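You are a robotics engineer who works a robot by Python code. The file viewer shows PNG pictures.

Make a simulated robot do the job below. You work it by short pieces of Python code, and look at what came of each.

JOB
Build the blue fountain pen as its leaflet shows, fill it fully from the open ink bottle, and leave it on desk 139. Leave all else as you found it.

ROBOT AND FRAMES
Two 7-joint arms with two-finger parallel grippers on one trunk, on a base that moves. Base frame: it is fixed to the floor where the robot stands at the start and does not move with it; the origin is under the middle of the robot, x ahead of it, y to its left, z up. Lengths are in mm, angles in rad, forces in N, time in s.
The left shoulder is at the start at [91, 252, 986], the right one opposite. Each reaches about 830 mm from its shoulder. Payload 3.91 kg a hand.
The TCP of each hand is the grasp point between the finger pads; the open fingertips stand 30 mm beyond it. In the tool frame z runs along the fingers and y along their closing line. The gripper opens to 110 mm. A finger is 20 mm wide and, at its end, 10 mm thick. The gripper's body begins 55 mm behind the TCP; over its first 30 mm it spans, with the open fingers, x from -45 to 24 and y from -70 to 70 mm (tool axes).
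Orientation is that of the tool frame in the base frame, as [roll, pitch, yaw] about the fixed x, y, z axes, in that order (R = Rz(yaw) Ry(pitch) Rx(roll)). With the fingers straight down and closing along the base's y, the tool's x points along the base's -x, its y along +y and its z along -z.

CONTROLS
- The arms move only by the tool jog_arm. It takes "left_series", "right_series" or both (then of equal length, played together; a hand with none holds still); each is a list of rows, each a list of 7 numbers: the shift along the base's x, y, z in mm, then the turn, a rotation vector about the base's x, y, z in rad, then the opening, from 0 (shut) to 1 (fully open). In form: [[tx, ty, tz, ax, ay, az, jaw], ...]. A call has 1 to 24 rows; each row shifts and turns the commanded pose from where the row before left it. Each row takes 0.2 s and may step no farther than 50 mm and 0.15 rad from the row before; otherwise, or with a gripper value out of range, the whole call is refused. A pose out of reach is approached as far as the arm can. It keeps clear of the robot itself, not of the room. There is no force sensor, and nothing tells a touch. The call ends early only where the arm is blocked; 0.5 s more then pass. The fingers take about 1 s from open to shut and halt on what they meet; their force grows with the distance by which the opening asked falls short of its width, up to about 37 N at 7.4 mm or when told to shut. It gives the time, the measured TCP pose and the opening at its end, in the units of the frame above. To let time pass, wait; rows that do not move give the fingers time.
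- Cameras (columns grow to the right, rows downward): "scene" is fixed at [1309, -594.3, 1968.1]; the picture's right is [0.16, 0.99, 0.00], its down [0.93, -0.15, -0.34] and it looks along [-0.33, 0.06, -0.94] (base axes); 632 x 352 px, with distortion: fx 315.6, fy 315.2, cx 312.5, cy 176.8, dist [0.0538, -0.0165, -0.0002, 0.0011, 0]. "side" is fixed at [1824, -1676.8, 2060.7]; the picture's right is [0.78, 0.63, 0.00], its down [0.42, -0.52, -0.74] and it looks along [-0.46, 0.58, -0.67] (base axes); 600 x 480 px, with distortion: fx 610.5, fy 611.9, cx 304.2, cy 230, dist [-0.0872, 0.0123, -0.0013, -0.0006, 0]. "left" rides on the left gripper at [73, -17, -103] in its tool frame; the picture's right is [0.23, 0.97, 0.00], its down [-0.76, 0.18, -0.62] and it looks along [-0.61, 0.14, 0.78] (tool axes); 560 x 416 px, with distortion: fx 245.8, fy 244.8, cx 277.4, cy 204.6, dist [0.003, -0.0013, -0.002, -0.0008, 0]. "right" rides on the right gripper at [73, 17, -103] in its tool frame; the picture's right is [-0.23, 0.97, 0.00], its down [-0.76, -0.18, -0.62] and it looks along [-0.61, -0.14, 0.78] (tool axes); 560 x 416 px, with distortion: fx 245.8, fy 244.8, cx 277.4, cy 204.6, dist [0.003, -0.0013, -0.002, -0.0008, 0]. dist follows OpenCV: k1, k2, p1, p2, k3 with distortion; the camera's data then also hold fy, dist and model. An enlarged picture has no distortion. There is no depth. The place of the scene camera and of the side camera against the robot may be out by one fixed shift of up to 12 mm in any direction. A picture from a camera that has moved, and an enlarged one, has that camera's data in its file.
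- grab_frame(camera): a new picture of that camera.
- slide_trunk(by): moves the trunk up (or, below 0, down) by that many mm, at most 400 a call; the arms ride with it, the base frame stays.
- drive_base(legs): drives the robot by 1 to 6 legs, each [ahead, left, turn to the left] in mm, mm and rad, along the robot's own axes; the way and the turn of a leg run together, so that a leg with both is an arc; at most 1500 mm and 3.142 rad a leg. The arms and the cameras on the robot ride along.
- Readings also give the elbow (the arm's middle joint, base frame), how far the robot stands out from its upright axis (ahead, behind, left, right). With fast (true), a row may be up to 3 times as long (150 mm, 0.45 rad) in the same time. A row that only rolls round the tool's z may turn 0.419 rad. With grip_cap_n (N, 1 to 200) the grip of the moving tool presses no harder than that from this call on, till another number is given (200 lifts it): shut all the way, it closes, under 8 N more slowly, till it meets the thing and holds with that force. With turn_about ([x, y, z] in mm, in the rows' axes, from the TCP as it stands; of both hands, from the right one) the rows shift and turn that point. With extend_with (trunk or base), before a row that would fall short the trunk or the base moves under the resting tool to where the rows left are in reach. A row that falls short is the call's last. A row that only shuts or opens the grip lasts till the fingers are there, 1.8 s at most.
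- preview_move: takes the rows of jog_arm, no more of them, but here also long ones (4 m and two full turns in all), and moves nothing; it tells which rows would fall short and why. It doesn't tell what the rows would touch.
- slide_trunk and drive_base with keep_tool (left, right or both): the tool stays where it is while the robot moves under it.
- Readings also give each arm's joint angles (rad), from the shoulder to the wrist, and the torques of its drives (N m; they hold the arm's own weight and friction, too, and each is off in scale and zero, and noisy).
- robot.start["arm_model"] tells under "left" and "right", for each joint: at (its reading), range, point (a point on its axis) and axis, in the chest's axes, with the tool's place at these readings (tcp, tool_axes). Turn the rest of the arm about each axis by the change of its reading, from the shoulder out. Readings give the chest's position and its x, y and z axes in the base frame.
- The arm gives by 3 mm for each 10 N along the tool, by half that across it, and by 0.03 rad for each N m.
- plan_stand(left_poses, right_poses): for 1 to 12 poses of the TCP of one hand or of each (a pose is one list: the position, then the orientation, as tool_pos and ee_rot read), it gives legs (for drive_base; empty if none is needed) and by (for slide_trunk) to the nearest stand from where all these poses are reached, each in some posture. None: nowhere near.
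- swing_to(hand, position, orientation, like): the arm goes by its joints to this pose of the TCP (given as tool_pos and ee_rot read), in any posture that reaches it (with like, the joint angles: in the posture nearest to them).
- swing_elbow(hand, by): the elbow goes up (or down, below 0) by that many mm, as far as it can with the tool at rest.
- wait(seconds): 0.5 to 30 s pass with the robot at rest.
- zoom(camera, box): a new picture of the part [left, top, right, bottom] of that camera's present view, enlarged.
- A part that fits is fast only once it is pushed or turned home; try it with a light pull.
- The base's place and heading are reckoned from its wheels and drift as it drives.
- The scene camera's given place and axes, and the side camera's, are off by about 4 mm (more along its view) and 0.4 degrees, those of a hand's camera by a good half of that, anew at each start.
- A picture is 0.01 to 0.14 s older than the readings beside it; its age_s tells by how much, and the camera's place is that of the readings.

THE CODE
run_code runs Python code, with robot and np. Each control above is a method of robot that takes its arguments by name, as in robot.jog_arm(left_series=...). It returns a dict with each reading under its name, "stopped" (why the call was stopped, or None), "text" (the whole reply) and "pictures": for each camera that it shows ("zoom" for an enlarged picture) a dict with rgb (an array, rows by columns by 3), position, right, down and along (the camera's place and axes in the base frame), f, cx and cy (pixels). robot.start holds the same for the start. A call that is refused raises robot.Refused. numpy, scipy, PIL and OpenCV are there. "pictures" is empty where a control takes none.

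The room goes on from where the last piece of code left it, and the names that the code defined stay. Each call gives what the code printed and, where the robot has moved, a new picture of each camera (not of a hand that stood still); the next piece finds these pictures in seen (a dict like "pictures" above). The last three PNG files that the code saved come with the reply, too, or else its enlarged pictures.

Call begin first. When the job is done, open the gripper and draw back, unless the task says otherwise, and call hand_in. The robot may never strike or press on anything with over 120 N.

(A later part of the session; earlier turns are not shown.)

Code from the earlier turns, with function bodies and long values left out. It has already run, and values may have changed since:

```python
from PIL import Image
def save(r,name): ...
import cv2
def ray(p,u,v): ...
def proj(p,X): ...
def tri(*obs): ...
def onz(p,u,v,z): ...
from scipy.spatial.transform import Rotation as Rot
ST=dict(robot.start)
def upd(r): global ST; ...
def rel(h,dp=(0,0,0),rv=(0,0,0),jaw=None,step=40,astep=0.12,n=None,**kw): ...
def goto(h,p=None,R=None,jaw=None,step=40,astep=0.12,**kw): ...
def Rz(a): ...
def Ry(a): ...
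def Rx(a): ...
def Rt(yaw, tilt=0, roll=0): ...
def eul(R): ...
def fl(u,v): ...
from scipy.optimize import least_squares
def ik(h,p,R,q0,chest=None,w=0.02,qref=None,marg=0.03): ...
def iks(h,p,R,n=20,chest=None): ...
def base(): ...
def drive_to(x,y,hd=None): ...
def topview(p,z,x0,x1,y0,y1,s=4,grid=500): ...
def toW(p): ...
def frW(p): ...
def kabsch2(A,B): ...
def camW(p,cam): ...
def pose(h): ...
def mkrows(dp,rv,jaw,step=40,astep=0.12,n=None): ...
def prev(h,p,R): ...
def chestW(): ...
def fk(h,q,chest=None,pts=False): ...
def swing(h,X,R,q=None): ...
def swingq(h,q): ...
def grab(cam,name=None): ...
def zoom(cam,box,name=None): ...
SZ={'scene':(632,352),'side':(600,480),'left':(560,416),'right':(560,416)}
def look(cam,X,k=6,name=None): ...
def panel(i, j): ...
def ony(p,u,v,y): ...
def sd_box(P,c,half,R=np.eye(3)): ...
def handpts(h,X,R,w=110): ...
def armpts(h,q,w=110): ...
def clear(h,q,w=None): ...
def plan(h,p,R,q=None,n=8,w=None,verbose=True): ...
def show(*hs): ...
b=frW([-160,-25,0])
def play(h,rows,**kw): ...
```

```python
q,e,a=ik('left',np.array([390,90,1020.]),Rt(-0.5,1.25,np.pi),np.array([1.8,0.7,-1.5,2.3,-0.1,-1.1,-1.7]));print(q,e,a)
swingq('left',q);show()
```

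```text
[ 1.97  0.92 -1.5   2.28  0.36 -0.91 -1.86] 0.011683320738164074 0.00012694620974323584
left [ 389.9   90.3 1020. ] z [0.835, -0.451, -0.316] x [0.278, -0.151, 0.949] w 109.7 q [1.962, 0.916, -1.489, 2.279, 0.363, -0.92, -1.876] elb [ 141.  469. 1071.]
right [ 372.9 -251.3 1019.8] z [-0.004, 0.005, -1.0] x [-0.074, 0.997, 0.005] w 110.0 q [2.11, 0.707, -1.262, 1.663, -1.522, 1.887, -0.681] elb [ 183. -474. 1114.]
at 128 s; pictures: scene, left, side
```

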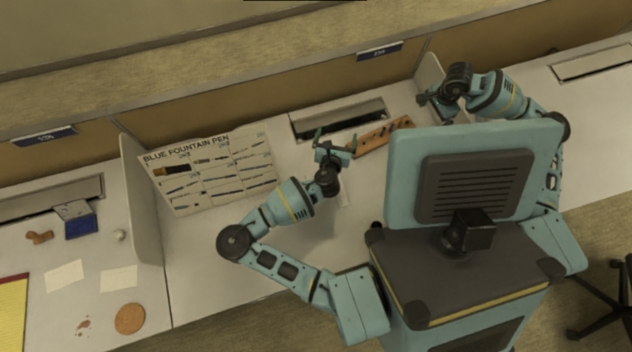

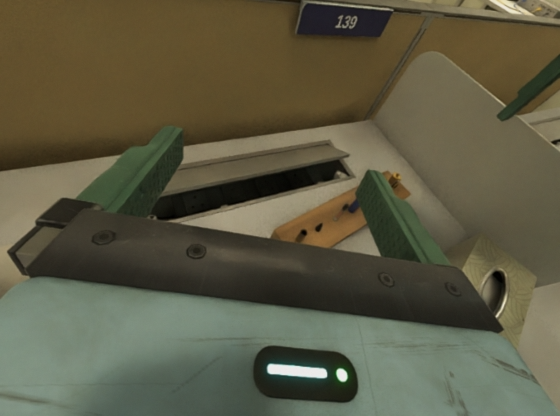

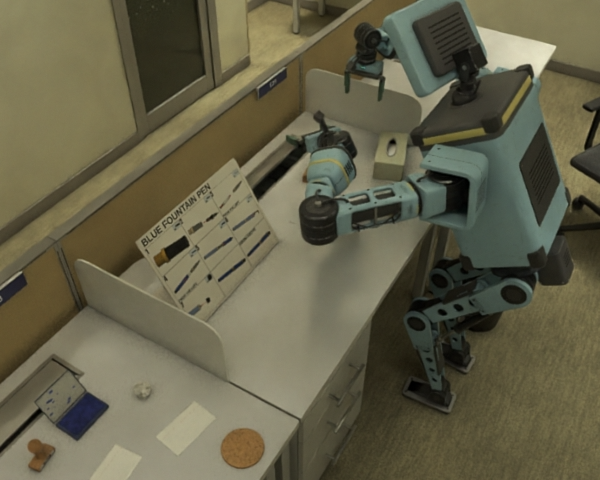

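```python
plan('left',[350,-10,835],Rt(-0.4,1.35,np.pi))
goto('left',[350,-10,900],Rt(-0.4,1.35,np.pi));show('left')
```

```text
left plan q [1.46, 0.53, -1.64, 2.05, -0.46, -1.17, -1.58] err 0 elb [156. 367. 919.] {'desk': 55, 'tissue': 55, 'bottle': 28}
left [349.4 -10.8 899.8] z [0.9, -0.379, -0.217] x [0.2, -0.085, 0.976] w 109.7 q [1.583, 0.539, -1.595, 2.18, -0.284, -1.257, -1.662] elb [180. 368. 951.]
at 130 s; pictures: scene, left, side
```

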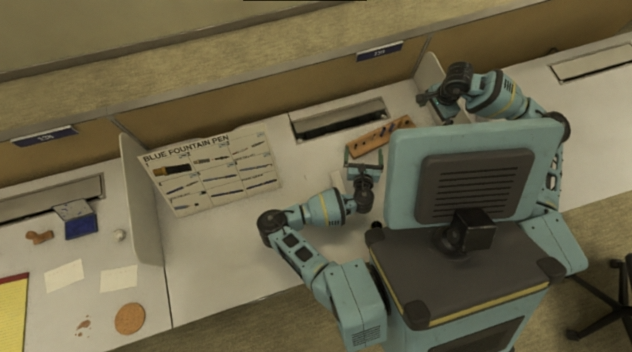

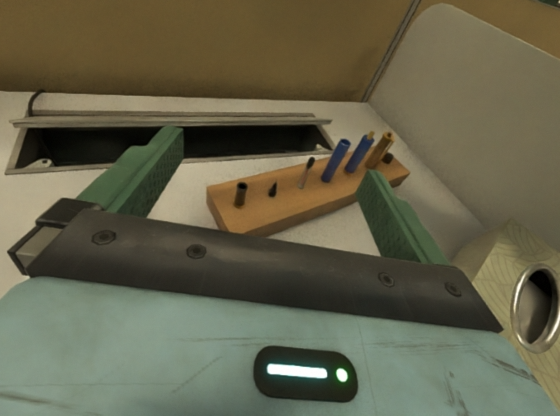

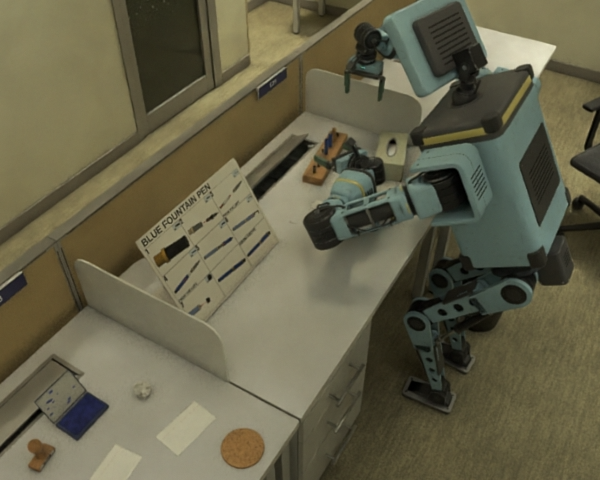

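```python
def warp(p,O,ex,ey,w,h,s):
    # picture of plane through O; ex to the right, ey up; half sizes w,h in mm; s px/mm
    a=(np.arange(int(2*w*s))+0.5)/s-w;b=h-(np.arange(int(2*h*s))+0.5)/s
    A,B=np.meshgrid(a,b);Wp=(np.array(O)+A[...,None]*ex+B[...,None]*ey).reshape(-1,3)-p['position']
    c=np.stack([Wp@p['right'],Wp@p['down'],Wp@p['along']],1)
    u=c[:,0]/c[:,2]*p['f']+p['cx'];v=c[:,1]/c[:,2]*p.get('fy',p['f'])+p['cy']
    return cv2.remap(p['rgb'],u.reshape(A.shape).astype('f4'),v.reshape(A.shape).astype('f4'),cv2.INTER_CUBIC).copy()
def zoomfor(cam,pts,kmax=6):
    p=grab(cam);uv=proj(p,pts);W_,H_=SZ[cam]
    lo=uv.min(0);hi=uv.max(0);c=(lo+hi)/2
    k=min(kmax,W_/(hi[0]-lo[0]+2),H_/(hi[1]-lo[1]+2));k=max(k,1.0)
    bw,bh=W_/k,H_/k
    l=min(max(c[0]-bw/2,0),W_-bw);t=min(max(c[1]-bh/2,0),H_-bh)
    return zoom(cam,[l,t,l+bw,t+bh])
VIEWS={}
def ortho(cam,X,w=15,h=20,s=12,gain=None,up=(0,0,1),key=None,p=None,grid=5,marks=()):
    X=np.array(X,float);up=np.array(up,float)
    pos=(p or grab(cam))['position'];d=X-pos;dh=d-up*(d@up);dh/=np.linalg.norm(dh);ex=np.cross(dh,up)
    if p is None: p=zoomfor(cam,[X+ex*a*w+up*b*h for a in(-1,1) for b in(-1,1)])
    im=warp(p,X,ex,up,w,h,s).astype(float)
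    g=gain or 0.75
    im=255*(im/255)**g;im=np.clip(im,0,255).astype('u1')
    im=cv2.copyMakeBorder(im,0,0,0,0,0)
    H,Wd=im.shape[:2]
    for a in np.arange(-int(w),int(w)+1):
        i=int(round((a+w)*s-0.5));L=10 if a%grid==0 else 4
        cv2.line(im,(i,0),(i,L),(255,255,0),1);cv2.line(im,(i,H-1),(i,H-1-L),(255,255,0),1)
        if a%grid==0: cv2.putText(im,str(a),(i-6,22),0,0.38,(255,0,0),1)
    z0=X@up
    for zz in np.arange(np.ceil(z0-h),z0+h):
        j=int(round((h-(zz-z0))*s-0.5));L=10 if zz%grid==0 else 4
        cv2.line(im,(0,j),(L,j),(255,255,0),1);cv2.line(im,(Wd-1,j),(Wd-1-L,j),(255,255,0),1)
        if zz%grid==0: cv2.putText(im,str(int(zz)),(12,j+4),0,0.38,(255,0,0),1)
    i=int(round(w*s-0.5))
    for j in range(26,H,12): im[j:j+2,i]=(0,255,255)
    for M in marks:
        o=p['position'];dd=np.array(M,float)-o;Q=o+dd*((X-o)@dh)/(dd@dh)-X
        cv2.drawMarker(im,(int(round((Q@ex+w)*s-0.5)),int(round((h-Q@up)*s-0.5))),(255,0,255),cv2.MARKER_CROSS,9,1)
    V=dict(p=p,X=X,ex=ex,up=up,w=w,h=h,s=s,im=im,dh=dh,el=np.degrees(np.arctan2(-(d@up),d@dh)),dist=np.linalg.norm(d))
    if key: VIEWS[key]=V
    print(key or '',cam,'ex',ex.round(2),'elev %.0f dist %.0f'%(V['el'],V['dist']),'size',im.shape[1],im.shape[0])
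    return V
def vray(V,a,z):  # lateral mm, absolute height
    Q=V['X']+V['ex']*a+V['up']*(z-V['X']@V['up']);o=V['p']['position'];d=Q-o;return o,d/np.linalg.norm(d)
def vpx(V,u,v): return (u+0.5)/V['s']-V['w'], V['X']@V['up']+V['h']-(v+0.5)/V['s']
def vtri(*obs):
    A=np.zeros((3,3));b=np.zeros(3);R=[]
    for V,a,z in obs:
        o,d=vray(V,a,z);M=np.eye(3)-np.outer(d,d);A+=M;b+=M@o;R.append((o,M))
    X=np.linalg.solve(A,b);return X,np.array([np.linalg.norm(M@(X-o)) for o,M in R])
def sheet(Vs,name='a.png'):
    ims=[V['im'] if isinstance(V,dict) else V for V in Vs];H=max(i.shape[0] for i in ims)
    Image.fromarray(np.hstack([np.pad(i,((0,H-i.shape[0]),(0,0),(0,0))) for i in ims])).save(name)
goto('left',[375,-35,845],Rt(-0.45,1.35,np.pi));show('left')
PT=dict(sec=[438,-28,790],nib=[446,-70,790],conv=[455,-111,800],bar=[464,-153,805],cap=[472,-193,810],clip=[481,-235,810],fin=[490,-276,785])
sheet([ortho('left',PT[k],15,32,12,key=k+'1') for k in('sec','nib','conv')])
```

```text
left [377.  -36.8 845.7] z [0.877, -0.428, -0.218] x [0.196, -0.096, 0.976] w 109.7 q [1.522, 0.471, -1.625, 1.96, -0.389, -1.072, -1.592] elb [172. 350. 933.]
   near {'tissue': 46, 'bottle': 51, 'rack': 57}
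sec1 left ex [-0.32 -0.95  0.  ] elev 47 dist 203 size 360 768
nib1 left ex [-0.52 -0.85  0.  ] elev 43 dist 221 size 360 768
conv1 left ex [-0.65 -0.76  0.  ] elev 36 dist 239 size 360 768
at 131 s; pictures: scene, left, side, a.png
```

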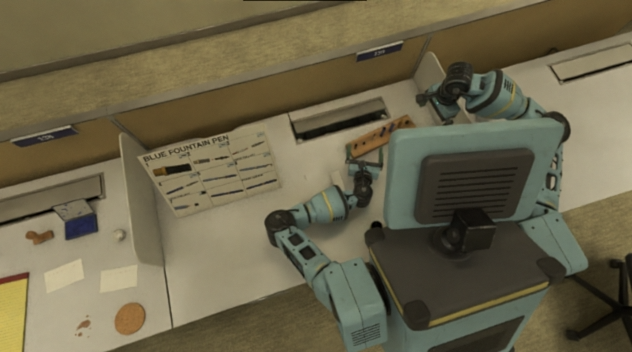

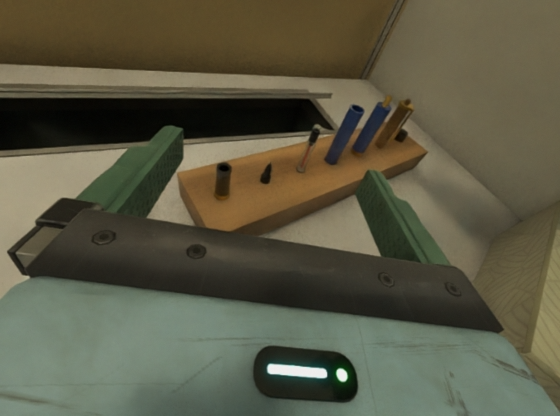

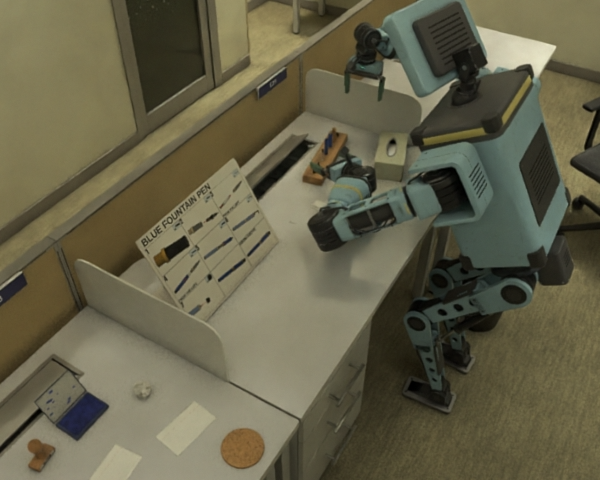

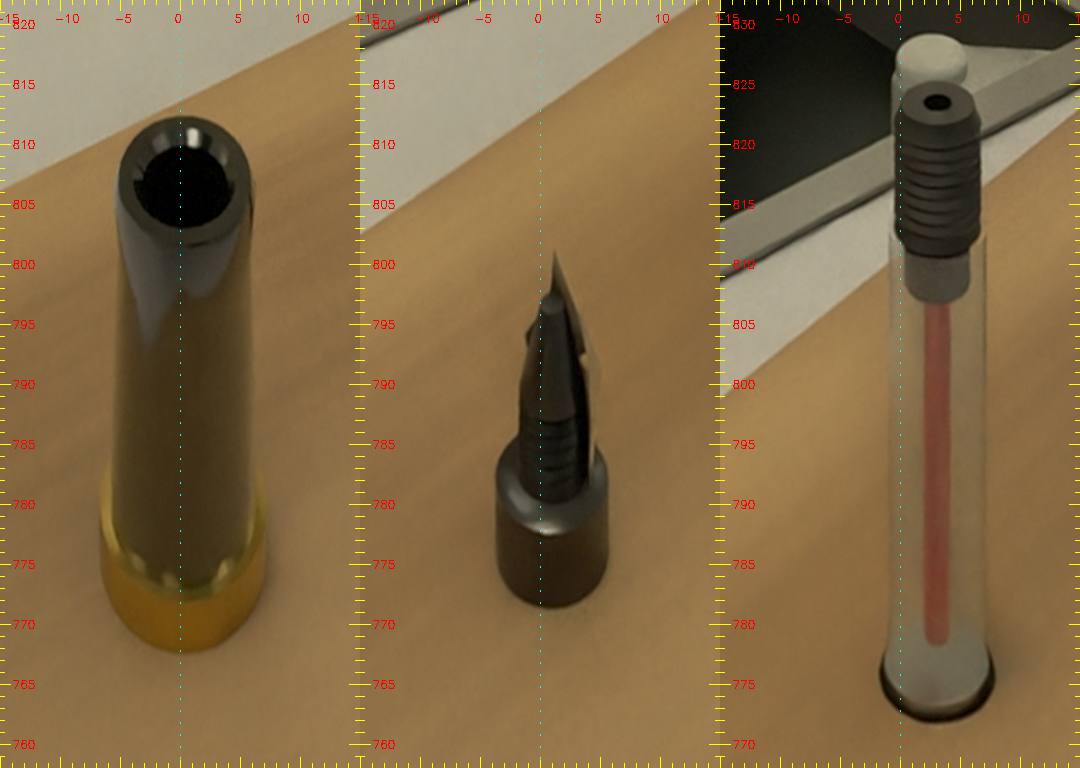

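```python
for k in('bar','cap','clip','fin'): ortho('left',PT[k],15,45 if k!='fin' else 20,10,key=k+'1')
plan('left',[400,-170,900],Rt(-0.1,1.35,np.pi))
goto('left',[390,-60,900],Rt(-0.3,1.35,np.pi))
goto('left',[400,-170,900],Rt(-0.1,1.35,np.pi));show('left')
sheet([ortho('left',PT[k],15,45 if k!='fin' else 20,10,key=k+'2') for k in('bar','cap','clip','fin')],'b.png')
sheet([VIEWS[k+'1'] for k in('bar','cap','clip','fin')],'a.png')
```

```text
bar1 left ex [-0.73 -0.68  0.  ] elev 30 dist 266 size 300 900
cap1 left ex [-0.79 -0.62  0.  ] elev 26 dist 295 size 300 900
clip1 left ex [-0.82 -0.57  0.  ] elev 23 dist 331 size 300 900
fin1 left ex [-0.85 -0.53  0.  ] elev 24 dist 377 size 300 400
left plan q [1.55, -0.12, -1.51, 1.51, -0.32, -1.51, -1.67] err 0 elb [195. 156. 933.] {'tissue': 9, 'bottle': 54, 'parts': 51}
left [ 399.2 -169.9  900.8] z [0.972, -0.095, -0.216] x [0.215, -0.019, 0.976] w 109.7 q [1.567, -0.119, -1.524, 1.504, -0.305, -1.515, -1.649] elb [198. 154. 937.]
   near {'tissue': 37, 'parts': 51}
bar2 left ex [-0.05 -1.    0.  ] elev 52 dist 239 size 300 900
cap2 left ex [-0.29 -0.96  0.  ] elev 49 dist 245 size 300 900
clip2 left ex [-0.48 -0.88  0.  ] elev 45 dist 262 size 300 900
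fin2 left ex [-0.6 -0.8  0. ] elev 44 dist 301 size 300 400
at 133 s; pictures: scene, left, side, b.png, a.png
```

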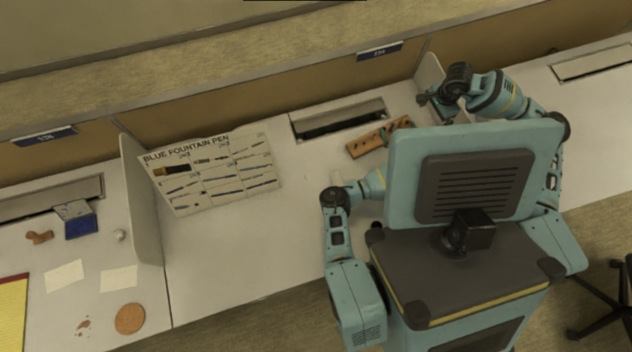

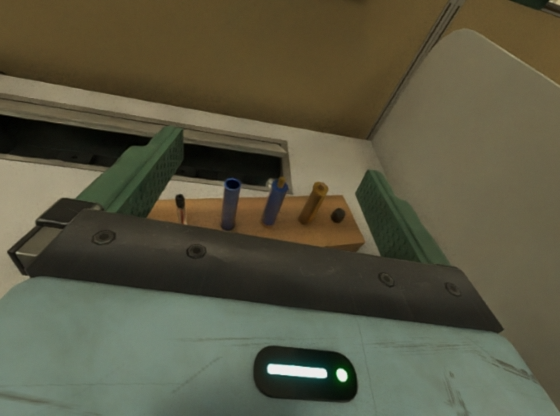

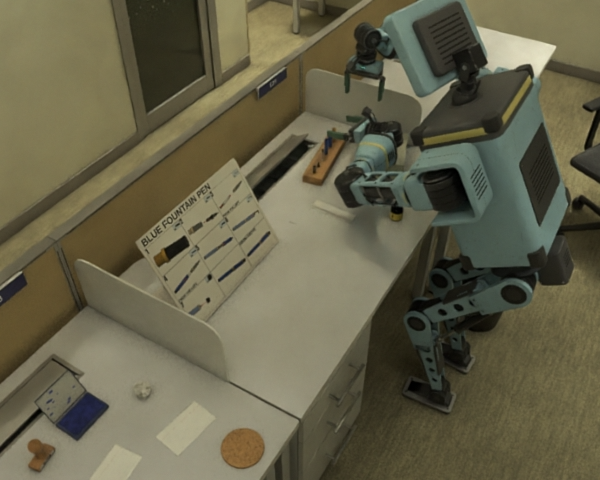

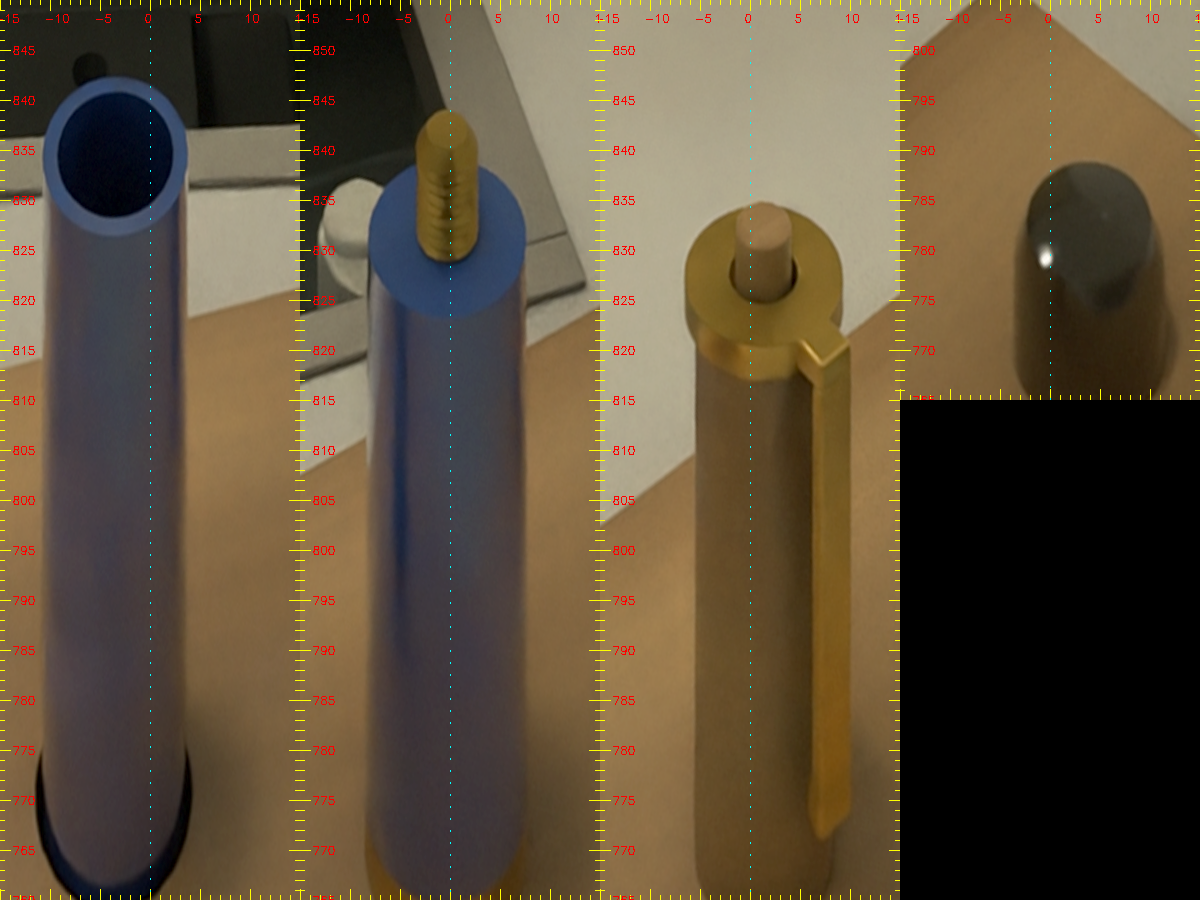

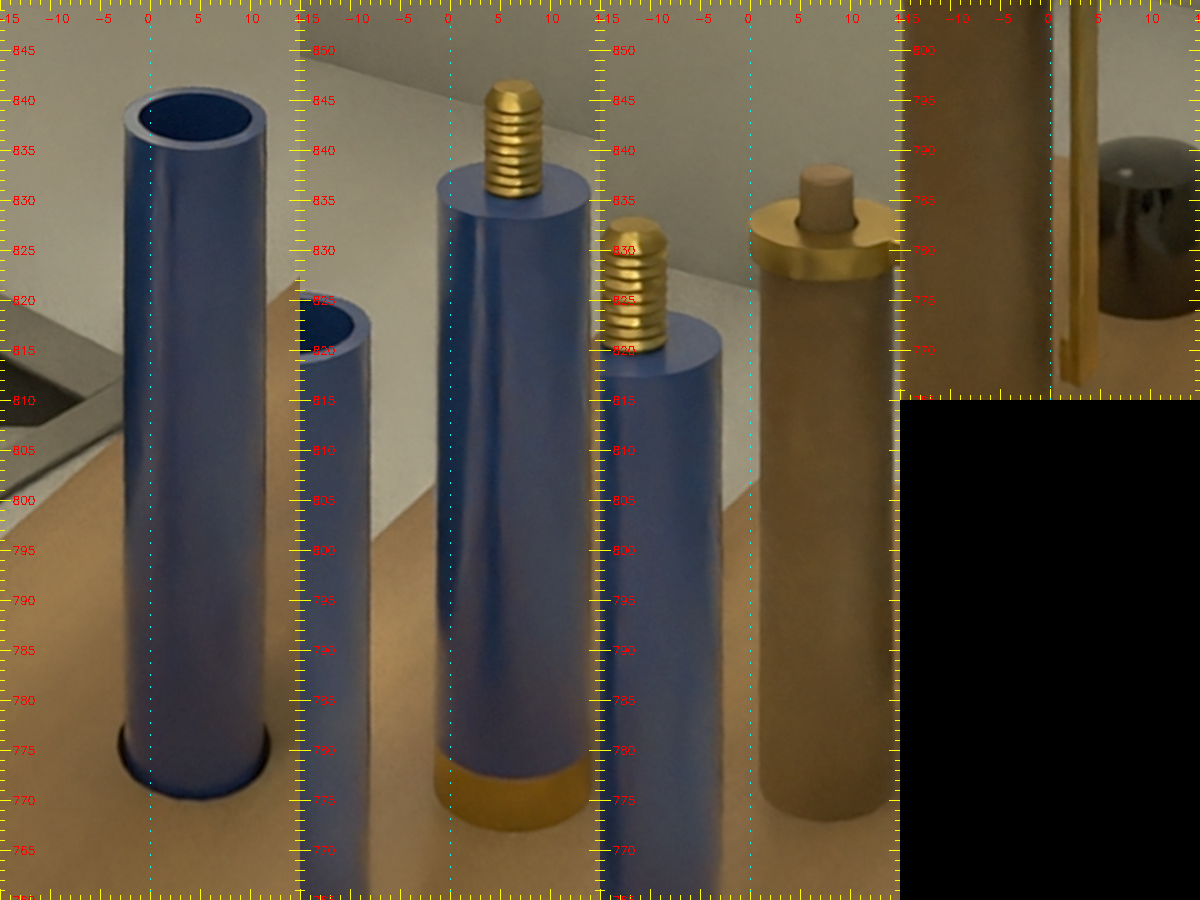

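```python
V=VIEWS
for k,a,b in[('bar',(4.5,838.2),(-3.5,834.5)),('cap',(6.4,846.3),(-0.3,842.2)),('clip',(7.7,837.3),(1.4,832.3)),('fin',(9.6,789),(4,783.5))]:
    print(k,vtri((V[k+'1'],*a),(V[k+'2'],*b)))
goto('left',[370,-30,910],Rt(-0.4,1.35,np.pi))
goto('left',[330,70,860],Rt(-0.8,1.4,np.pi));show('left')
plan('right',[446,-72,900],Rt(0),w=30)
goto('right',[430,-150,980],Rt(-0.7),jaw=0.3)
goto('right',[446,-72,900],Rt(0));show('right')
```

```text
bar (array([ 455.69, -149.53,  842.5 ]), array([0.87, 0.87]))
cap (array([ 463.02, -190.45,  849.72]), array([1.03, 1.03]))
clip (array([ 470.2 , -231.24,  841.07]), array([0.96, 0.96]))
fin (array([ 477.89, -272.54,  793.81]), array([1.11, 1.11]))
left [332.6  66.7 859.8] z [0.687, -0.706, -0.171] x [0.116, -0.126, 0.985] w 109.7 q [1.473, 0.953, -1.573, 2.159, -0.621, -0.466, -1.452] elb [ 90. 477. 974.]
right plan q [2.0, 0.16, -1.43, 1.13, -1.71, 1.64, -2.19] err 0 elb [ 244. -305. 1072.] {'parts': 44}
right [444.2 -72.4 901.8] z [-0.0, -0.002, -1.0] x [-1.0, 0.005, 0.0] w 33.2 q [2.018, 0.166, -1.482, 1.129, -1.667, 1.613, -2.183] elb [ 246. -306. 1080.]
   near {'parts': 45}
at 139 s; pictures: scene, right, left, side
```

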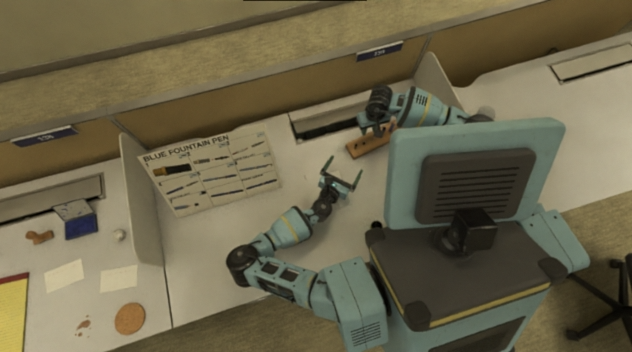

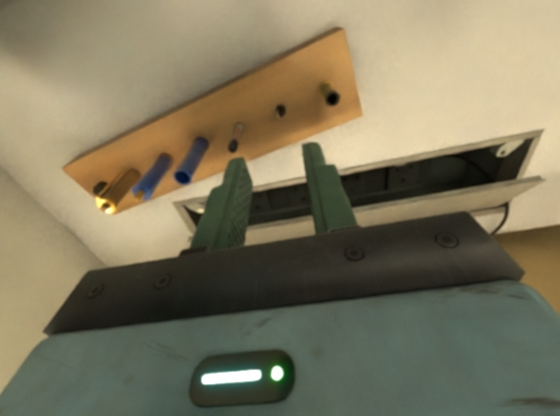

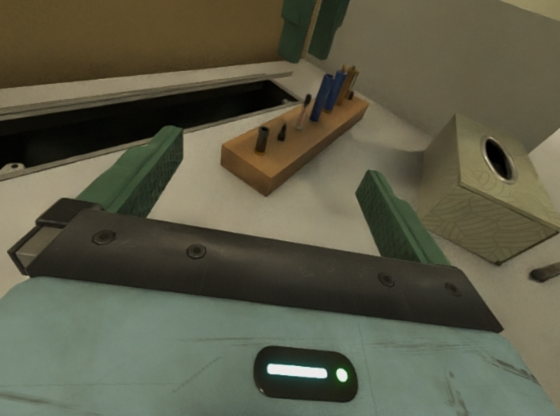

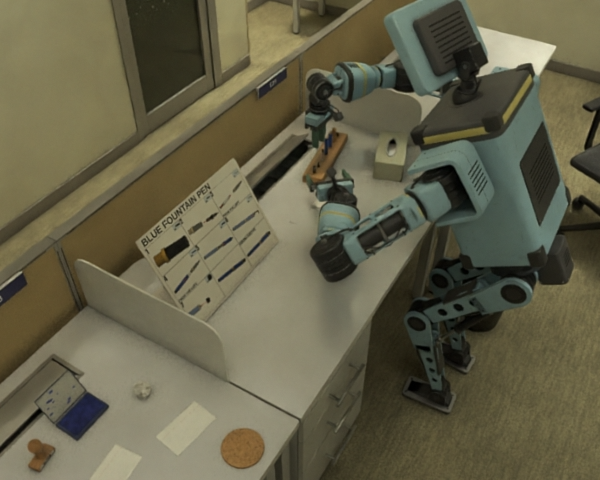

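```python
CAL=[]
FE={'bar':np.array([455.7,-149.5,842.5]),'knob':np.array([449,-109,826.])}
def calshot(h):
    for k,X in FE.items():
        p=look(h,X,6);CAL.append(dict(h=h,k=k,p=p))
rel('right',jaw=1.0,n=5)
poses=[([455,-130,905],0,0),([455,-130,905],0.6,0),([455,-130,905],-0.8,0),([455,-130,905],-1.6,0),([455,-130,905],-2.4,0),([455,-130,905],-3.14,0),([455,-130,905],-3.9,0),([455,-110,905],-4.6,0),([470,-130,960],-3.14,0),([440,-130,960],-1.6,0),([400,-130,905],0,0.0),([380,-130,900],0,0.45),([420,-100,910],0,0.3)]
for p,yaw,t in poses:
    if pose('right')[0] is not None:
        R=Rt(yaw,t);R0=pose('right')[1]
        goto('right',p,R)
        calshot('right')
        c=min(clear('right',ST['right_joint angles']).values())
        print(np.round(pose('right')[0]-p,1),ST['right_joint angles'],int(c))
ims=[warp(c['p'],FE[c['k']],np.array([0,-1,0.]),np.array([1,0,0.]),10,10,6) for c in CAL]
Image.fromarray(np.vstack([np.hstack(ims[0::2]),np.hstack(ims[1::2])])).save('a.png')
```

```text
[1.1 0.8 0.3] [2.021, 0.293, -1.475, 1.183, -1.66, 1.616, -2.265] 21
[ 1.4  0.2 -2.6] [2.023, 0.298, -1.485, 1.187, -1.651, 1.607, -2.857] 21
[-0.6  0.2  0.1] [2.044, 0.297, -1.487, 1.192, -1.637, 1.621, -1.452] 49
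[-0.2  0.1 -1.2] [2.032, 0.298, -1.47, 1.194, -1.656, 1.627, -0.653] 48
[0.4 0.2 1.9] [2.021, 0.295, -1.445, 1.19, -1.672, 1.642, 0.141] 29
[-0.1  0.4 -0.2] [2.007, 0.293, -1.424, 1.19, -1.693, 1.658, 0.887] 24
[-1.  -0.2  0.2] [1.99, 0.297, -1.396, 1.204, -1.721, 1.669, 1.646] 47
[ 0.6  0.5 -1.7] [1.974, 0.241, -1.365, 1.157, -1.744, 1.677, 2.353] 59
[-1.4 -1.3  3.5] [2.093, 0.253, -1.377, 1.091, -1.667, 1.738, 0.824] 80
[ 1.9  2.  -2.3] [2.086, 0.316, -1.398, 1.262, -1.632, 1.731, -0.609] 82
[-1.7  0.4 -1. ] [2.011, 0.414, -1.468, 1.499, -1.648, 1.635, -2.063] 62
[-0.2 -1.6 -0.3] [2.005, 0.546, -1.552, 1.93, -2.094, 1.494, -1.744] 62
[0.3 0.9 2.7] [2.032, 0.384, -1.508, 1.609, -1.906, 1.517, -1.916] 41
at 165 s; pictures: scene, right, side, a.png
```

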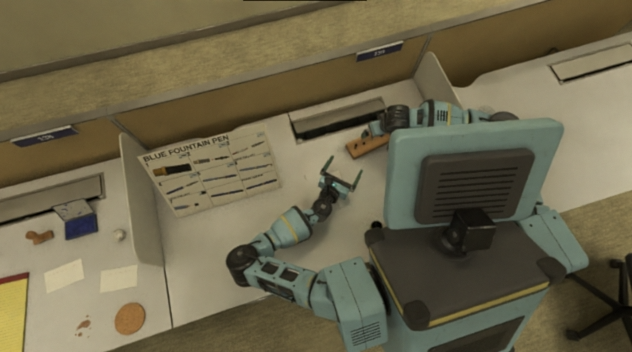

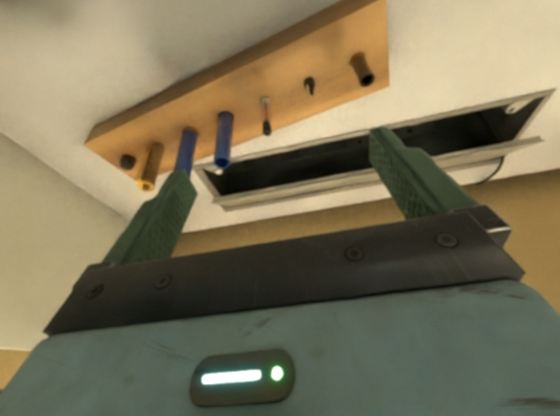

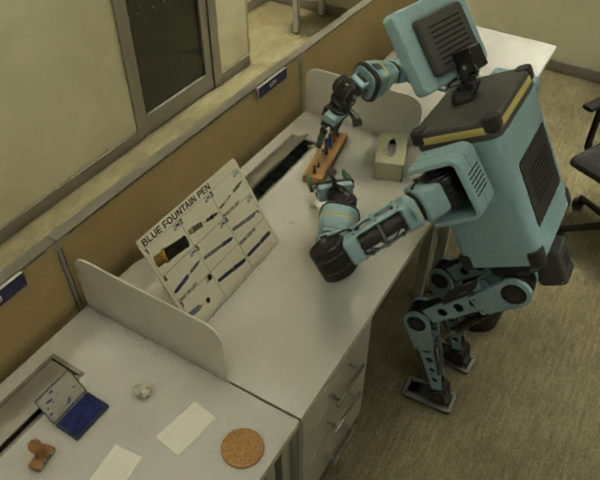

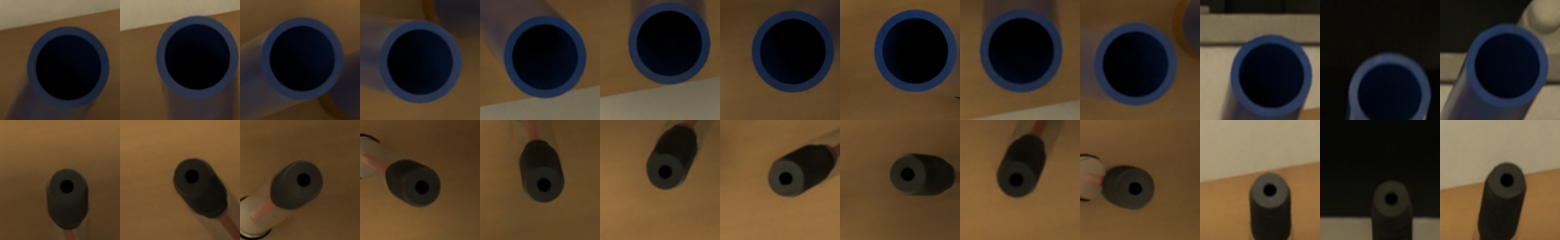

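```python
goto('right',[420,-250,1020],Rt(0))
poses=[([360,20,880],-0.8,1.35,0),([400,-40,900],-1.1,1.3,0),([430,-50,900],-1.45,1.2,0),([390,-90,890],-0.4,1.3,0),([390,-120,910],0.0,1.25,0),([380,-80,920],-0.4,1.1,0.5),([380,-60,900],-0.5,1.3,-0.6),([420,-80,920],-0.6,0.8,0),([440,-100,940],-0.7,0.5,0),([360,-30,900],-0.7,1.35,1.0),([330,30,860],-0.7,1.45,0)]
for p,yaw,t,ro in poses:
    R=Rt(yaw,t,np.pi+ro)
    q=plan('left',p,R,verbose=False);c=min(clear('left',q).values())
    if c<25: print('skip',p,c);continue
    goto('left',p,R)
    calshot('left')
    c=min(clear('left',ST['left_joint angles']).values())
    print(np.round(pose('left')[0]-p,1),ST['left_joint angles'],int(c))
from scipy.ndimage import map_coordinates
from scipy.optimize import minimize
def findcirc(p,X,rin,rout,search=6,s=12,sign=1):
    half=search+rout+2
    im=warp(p,X,np.array([0,-1,0.]),np.array([1,0,0.]),half,half,s).astype(float)
    g=np.log(im.sum(2)+30)*sign
    th=np.linspace(0,2*np.pi,48,endpoint=False)
    def ring(c,r): return map_coordinates(g,[c[1]+r*s*np.sin(th),c[0]+r*s*np.cos(th)],order=1)
    n=g.shape[0];best=None
    for u in np.arange(-search,search,0.25):
        for v in np.arange(-search,search,0.25):
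            c=(n/2-0.5+u*s,n/2-0.5+v*s);d=ring(c,rout)-ring(c,rin);sc=np.percentile(d,20)+0.3*d.mean()
            if best is None or sc>best[0]: best=(sc,c)
    c=np.array(best[1])
    for it in range(3):
        rs=np.linspace(rin-0.2,rout+0.1,30);prof=np.array([ring(c,r) for r in rs]);prof=np.exp(prof*sign)*sign
        gr=np.clip(np.diff(prof,axis=0),0,None)**2;re=(gr*((rs[1:]+rs[:-1])/2)[:,None]).sum(0)/(gr.sum(0)+1e-9)
        A=np.stack([np.cos(th),np.sin(th),np.ones_like(th)],1);sol=np.linalg.lstsq(A,re,rcond=None)[0]
        res=re-A@sol;ok=np.abs(res)<max(2*res.std(),0.03);sol=np.linalg.lstsq(A[ok],re[ok],rcond=None)[0]
        c=c+sol[:2]*s
    Q=np.array(X)+np.array([0,-1,0.])*((c[0]+0.5)/s-half)+np.array([1,0,0.])*(half-(c[1]+0.5)/s)
    vis=im.astype('u1').copy();cv2.circle(vis,(int(c[0]*16),int(c[1]*16)),int(sol[2]*s*16),(255,255,0),1,shift=4)
    return Q,sol[2],best[0],cv2.resize(vis,(120,120),interpolation=cv2.INTER_AREA)
vs=[]
for c in CAL:
    Q,r,scv,vis=findcirc(c['p'],FE[c['k']],*((4.8,6.2) if c['k']=='bar' else (0.6,1.8)),search=7)
    c['uv']=proj(c['p'],Q);c['r']=r;c['sc']=scv;vs.append(vis)
while len(vs)%12: vs.append(np.zeros_like(vs[0]))
Image.fromarray(np.vstack([np.hstack(vs[i:i+12]) for i in range(0,len(vs),12)])).save('a.png')
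print([round(c['sc'],2) for c in CAL])
```

```text
[-2.5  0.9 -0.7] [1.662, 0.798, -1.667, 2.108, -0.344, -0.564, -1.583] 97
[-0.7 -1.8  0.5] [1.895, 0.618, -1.768, 1.815, -0.166, -0.138, -1.6] 103
[0.7 2.3 0.6] [2.033, 0.475, -1.876, 1.433, -0.169, 0.452, -1.58] 85
[0.5 1.1 0.6] [1.85, 0.26, -1.815, 1.892, -0.103, -1.262, -1.431] 38
[-0.9  0.2 -0.2] [1.808, -0.028, -1.691, 1.676, 0.045, -1.703, -1.449] 56
[-0.1  0.1 -0.3] [2.068, 0.272, -1.838, 1.977, 0.283, -1.241, -1.957] 62
[ 0.7  0.9 -0. ] [1.593, 0.429, -1.511, 2.014, -0.131, -1.094, -1.18] 74
[ 0.8 -1.3 -0.1] [2.119, 0.297, -1.74, 1.742, 0.846, -0.946, -1.997] 68
[-0.1  1.1  1.6] [2.204, 0.136, -1.7, 1.398, 1.405, -1.063, -2.503] 75
[-0.4 -2.4 -1.4] [2.035, 0.536, -2.026, 2.114, -0.321, -0.923, -2.255] 81
[-1.1  1.  -0.9] [1.527, 0.813, -1.684, 2.168, -0.674, -0.735, -1.405] 68
[np.float64(1.46), np.float64(1.78), np.float64(1.65), np.float64(1.52), np.float64(1.43), np.float64(1.6), np.float64(1.4), np.float64(1.43), np.float64(1.33), np.float64(1.69), np.float64(1.58), np.float64(1.78), np.float64(1.5), np.float64(2.19), np.float64(1.67), np.float64(1.79), np.float64(1.67), np.float64(1.64), np.float64(1.45), np.float64(1.81), np.float64(1.6), np.float64(2.58), np.float64(1.61), np.float64(1.81), np.float64(1.52), np.float64(2.03), np.float64(1.53), np.float64(2.36), np.float64(1.79), np.float64(2.17), np.float64(1.93), np.float64(1.88), np.float64(1.42), np.float64(1.57), np.float64(1.48), np.float64(2.29), np.float64(1.44), np.float64(2.05), np.float64(1.64), np.float64(1.95), np.float64(1.71), np.float64(1.85), np.float64(1.74), np.float64(1.54), np.float64(1.53), np.float64(1.48), np.float64(1.56), np.float64(2.05)]
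at 186 s; pictures: scene, right, left, side, a.png
```

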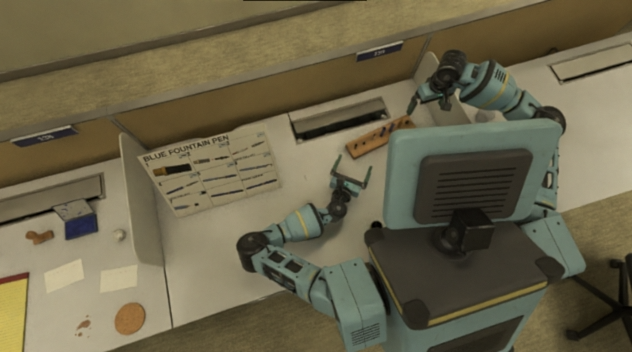

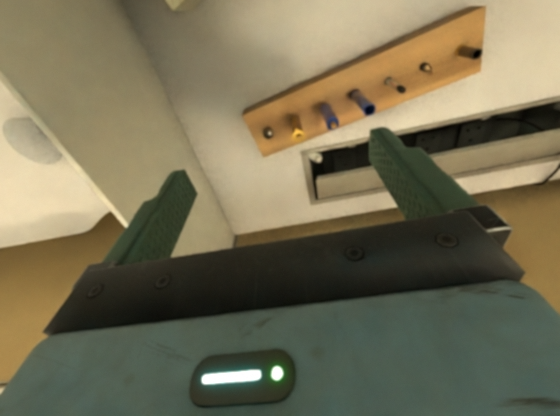

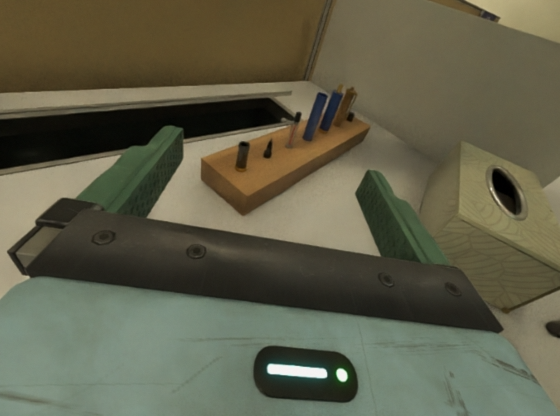

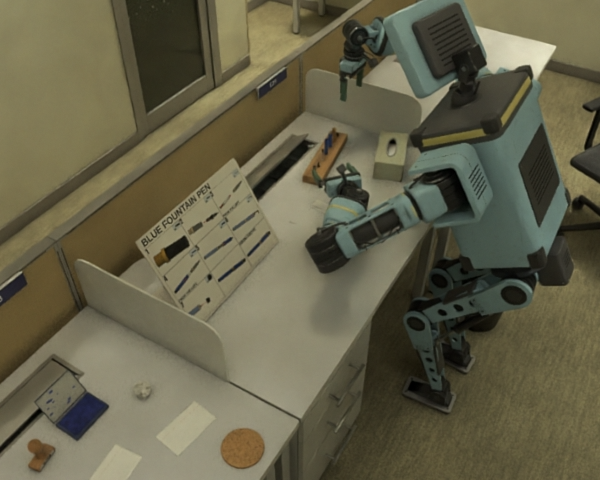

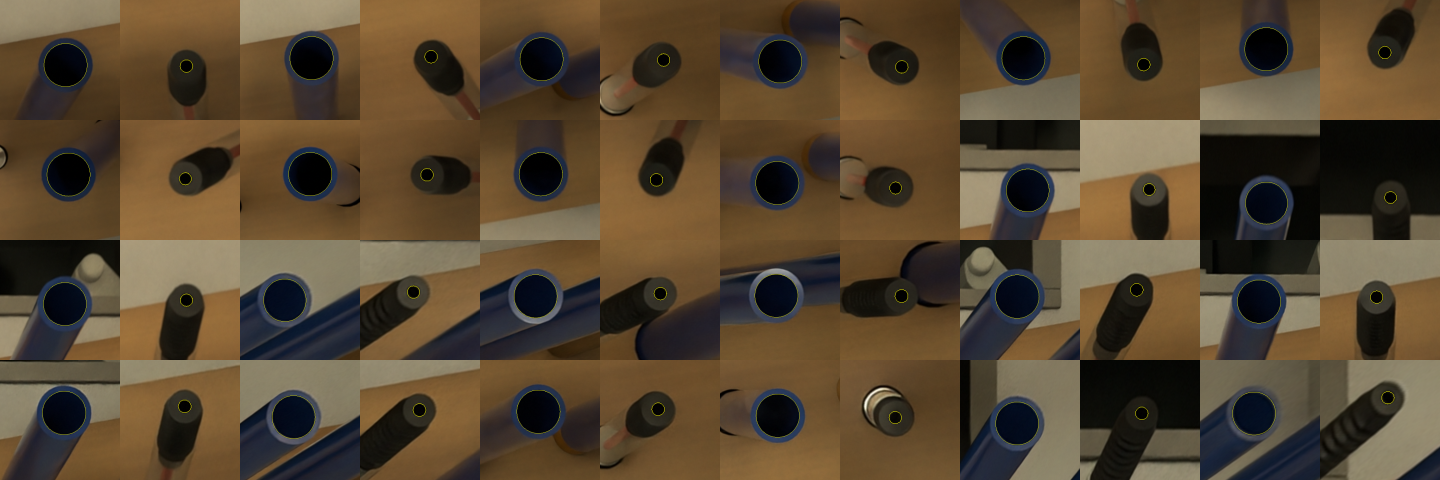

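```python
def corr(p,x):
    p=dict(p);C=np.stack([p['right'],p['down'],p['along']],1)
    p['position']=p['position']+C@x[:3];C2=C@Rot.from_rotvec(x[3:6]).as_matrix()
    p['right'],p['down'],p['along']=C2.T;return p
def res(x,raw=False):
    out=[]
    for c in CAL:
        p=corr(c['p'],x[0:6] if c['h']=='left' else x[6:12]);X=x[12:15] if c['k']=='bar' else x[15:18]
        d=np.linalg.norm(X-p['position'])
        out+=list((proj(p,X)-c['uv'])/p['f']*d)
    if raw: return np.array(out).reshape(-1,2)
    return np.r_[out,x[0:3]/2*0.4,x[3:6]/0.004*0.4,x[6:9]/2*0.4,x[9:12]/0.004*0.4]
x0=np.r_[np.zeros(12),FE['bar'],FE['knob']]
print('before',res(x0,True).std())
s=least_squares(res,x0);xc=s.x
np.set_printoptions(precision=3)
print(xc[:6],xc[6:12],xc[12:15],xc[15:]);e=res(xc,True);print(e.std());print(e.reshape(-1,4).round(2))
c=CAL[0]['p'];X,R=c['tool'];print((c['position']-X)@R, c['along']@R)
for c in CAL[0:26:4]:
    p=c['p'];X,R=p['tool'];print((p['position']-X)@R, p['along']@R)
```

```text
before 1.0001015251878285
[ 0.989 -0.295 -2.98  -0.007  0.     0.005] [-0.462  0.286 -2.209 -0.003  0.005  0.007] [ 456.296 -151.289  840.367] [ 449.002 -109.41   825.757]
0.6140553210564503
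[[-0.13  0.59 -0.19  0.65]
 [ 0.74 -0.53  0.6  -0.52]
 [-0.89 -0.27 -0.92 -0.32]
 [ 0.55 -0.32  0.49 -0.32]
 [-0.24 -1.17 -0.54 -1.09]
 [-0.57  0.87 -0.66  0.97]
 [-0.52 -0.1  -0.83 -0.04]
 [ 0.43  0.54  0.12  0.34]
 [ 0.24 -0.74 -0.09 -0.71]
 [ 0.38  0.68  0.42  0.85]
 [ 0.45  0.14  0.37  0.08]
 [ 0.48  0.86  0.51  0.8 ]
 [-0.13 -0.65 -0.13 -0.59]
 [ 0.42 -0.65  0.4  -0.42]
 [ 0.12 -0.28  0.25 -0.36]
 [-0.36 -0.7  -0.19 -0.66]
 [ 0.17  0.61  0.54  0.53]
 [ 0.07 -0.28  0.15 -0.34]
 [-0.24  0.89 -0.36  0.89]
 [-0.56  0.87 -0.4   1.03]
 [ 0.24  0.61  0.32  0.61]
 [ 0.26 -1.27  0.2  -1.2 ]
 [-0.53 -1.41 -0.67 -1.  ]
 [ 0.14  1.27  0.09  1.31]]
[  73.431   16.588 -101.794] [-0.606 -0.143  0.782]
[  73.431   16.588 -101.794] [-0.606 -0.143  0.782]
[  71.774   16.755 -102.552] [-0.608 -0.141  0.781]
[  71.463   17.578 -101.803] [-0.61  -0.141  0.78 ]
[  73.711   18.824 -101.748] [-0.608 -0.142  0.781]
[  73.588   18.076 -101.944] [-0.608 -0.141  0.781]
[  73.116   15.47  -102.341] [-0.608 -0.142  0.781]
[  73.716   15.356 -101.814] [-0.609 -0.14   0.781]
at 186 s; pictures: none, as the robot has not moved
```

```python
CC={'left':xc[:6],'right':xc[6:12]}
_camW=camW
def camW(p,cam):
    p=_camW(p,cam)
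    return corr(p,CC[cam]) if cam in CC else p
r=robot.zoom(camera='right',box=[100,50,200,120]);print(r['text']);print(r.keys())
FE={'bar':xc[12:15].copy(),'knob':xc[15:].copy()}
rel('right',jaw=0.25,n=5)
goto('right',[449,-109,900],Rt(0))
def camoff(h,k='knob'):
    p=look(h,FE[k],6);Q,r,s_,_=findcirc(p,FE[k],0.6,1.8,search=3)
    C=np.stack([p['right'],p['down'],p['along']],1);uv=proj(p,Q)
    return p,uv,Q
p0,uv0,Q0=camoff('right');print(Q0-FE['knob'])
def truemove():
    p,uv,Q=camoff('right')
    pp=dict(p0)
    d=np.array([(uv[0]-p['cx'])/p['f'],(uv[1]-p['cy'])/p['f'],1])@np.stack([p0['right'],p0['down'],p0['along']])
    Qn=p0['position']+d*(FE['knob'][2]-p0['position'][2])/d[2]
    return (Q0-Qn)[:2],p['position']-p0['position']
for d in [(0.5,0,0)]*3+[(-0.5,0,0)]*3+[(0,0.5,0)]*3+[(0,-0.5,0)]*3+[(0,0,0)]*2:
    rel('right',d);print(d,*truemove(),pose('right')[0])
```

```text
5.62 times; it has an f, cx and cy of its own
dict_keys(['stopped', 'text', '5.62 times; it has an f, cx and cy of its own', 'pictures'])
[ 0.471 -1.909  0.   ]
(0.5, 0, 0) [ 0.868 -0.55 ] [-1.053  0.959 -0.502] [ 450.993 -109.572  901.   ]
(0.5, 0, 0) [ 2.047 -0.002] [0.98  1.451 0.   ] [ 450.826 -108.962  901.   ]
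(0.5, 0, 0) [ 2.137 -0.02 ] [0.879 1.456 0.1  ] [ 450.826 -108.962  901.2  ]
(-0.5, 0, 0) [2.164 0.055] [0.885 1.556 0.2  ] [ 450.832 -108.862  901.2  ]
(-0.5, 0, 0) [2.172 0.025] [0.879 1.456 0.2  ] [ 450.832 -108.862  901.2  ]
(-0.5, 0, 0) [1.583 1.249] [-0.206  1.811 -1.203] [ 450.387 -107.836  900.6  ]
(0, 0.5, 0) [1.51  1.281] [-0.205  1.811 -1.203] [ 450.287 -107.831  900.5  ]
(0, 0.5, 0) [1.503 1.323] [-0.2    1.911 -1.203] [ 450.292 -107.731  900.5  ]
(0, 0.5, 0) [0.887 2.665] [-0.122  3.31   0.298] [ 450.136 -106.921  900.8  ]
(0, -0.5, 0) [0.826 2.625] [-0.122  3.31   0.298] [ 450.136 -106.921  900.7  ]
(0, -0.5, 0) [1.413 1.397] [0.42  2.179 0.7  ] [ 450.902 -107.564  901.5  ]
(0, -0.5, 0) [1.472 1.395] [0.42  2.179 0.7  ] [ 450.902 -107.564  901.6  ]
(0, 0, 0) [1.491 1.346] [0.42  2.179 0.7  ] [ 450.902 -107.564  901.6  ]
(0, 0, 0) [1.492 1.345] [0.42  2.179 0.7  ] [ 450.902 -107.564  901.6  ]
at 194 s; pictures: scene, right, side, 355_zoom.png, 358_zoom.png, 361_zoom.png
```

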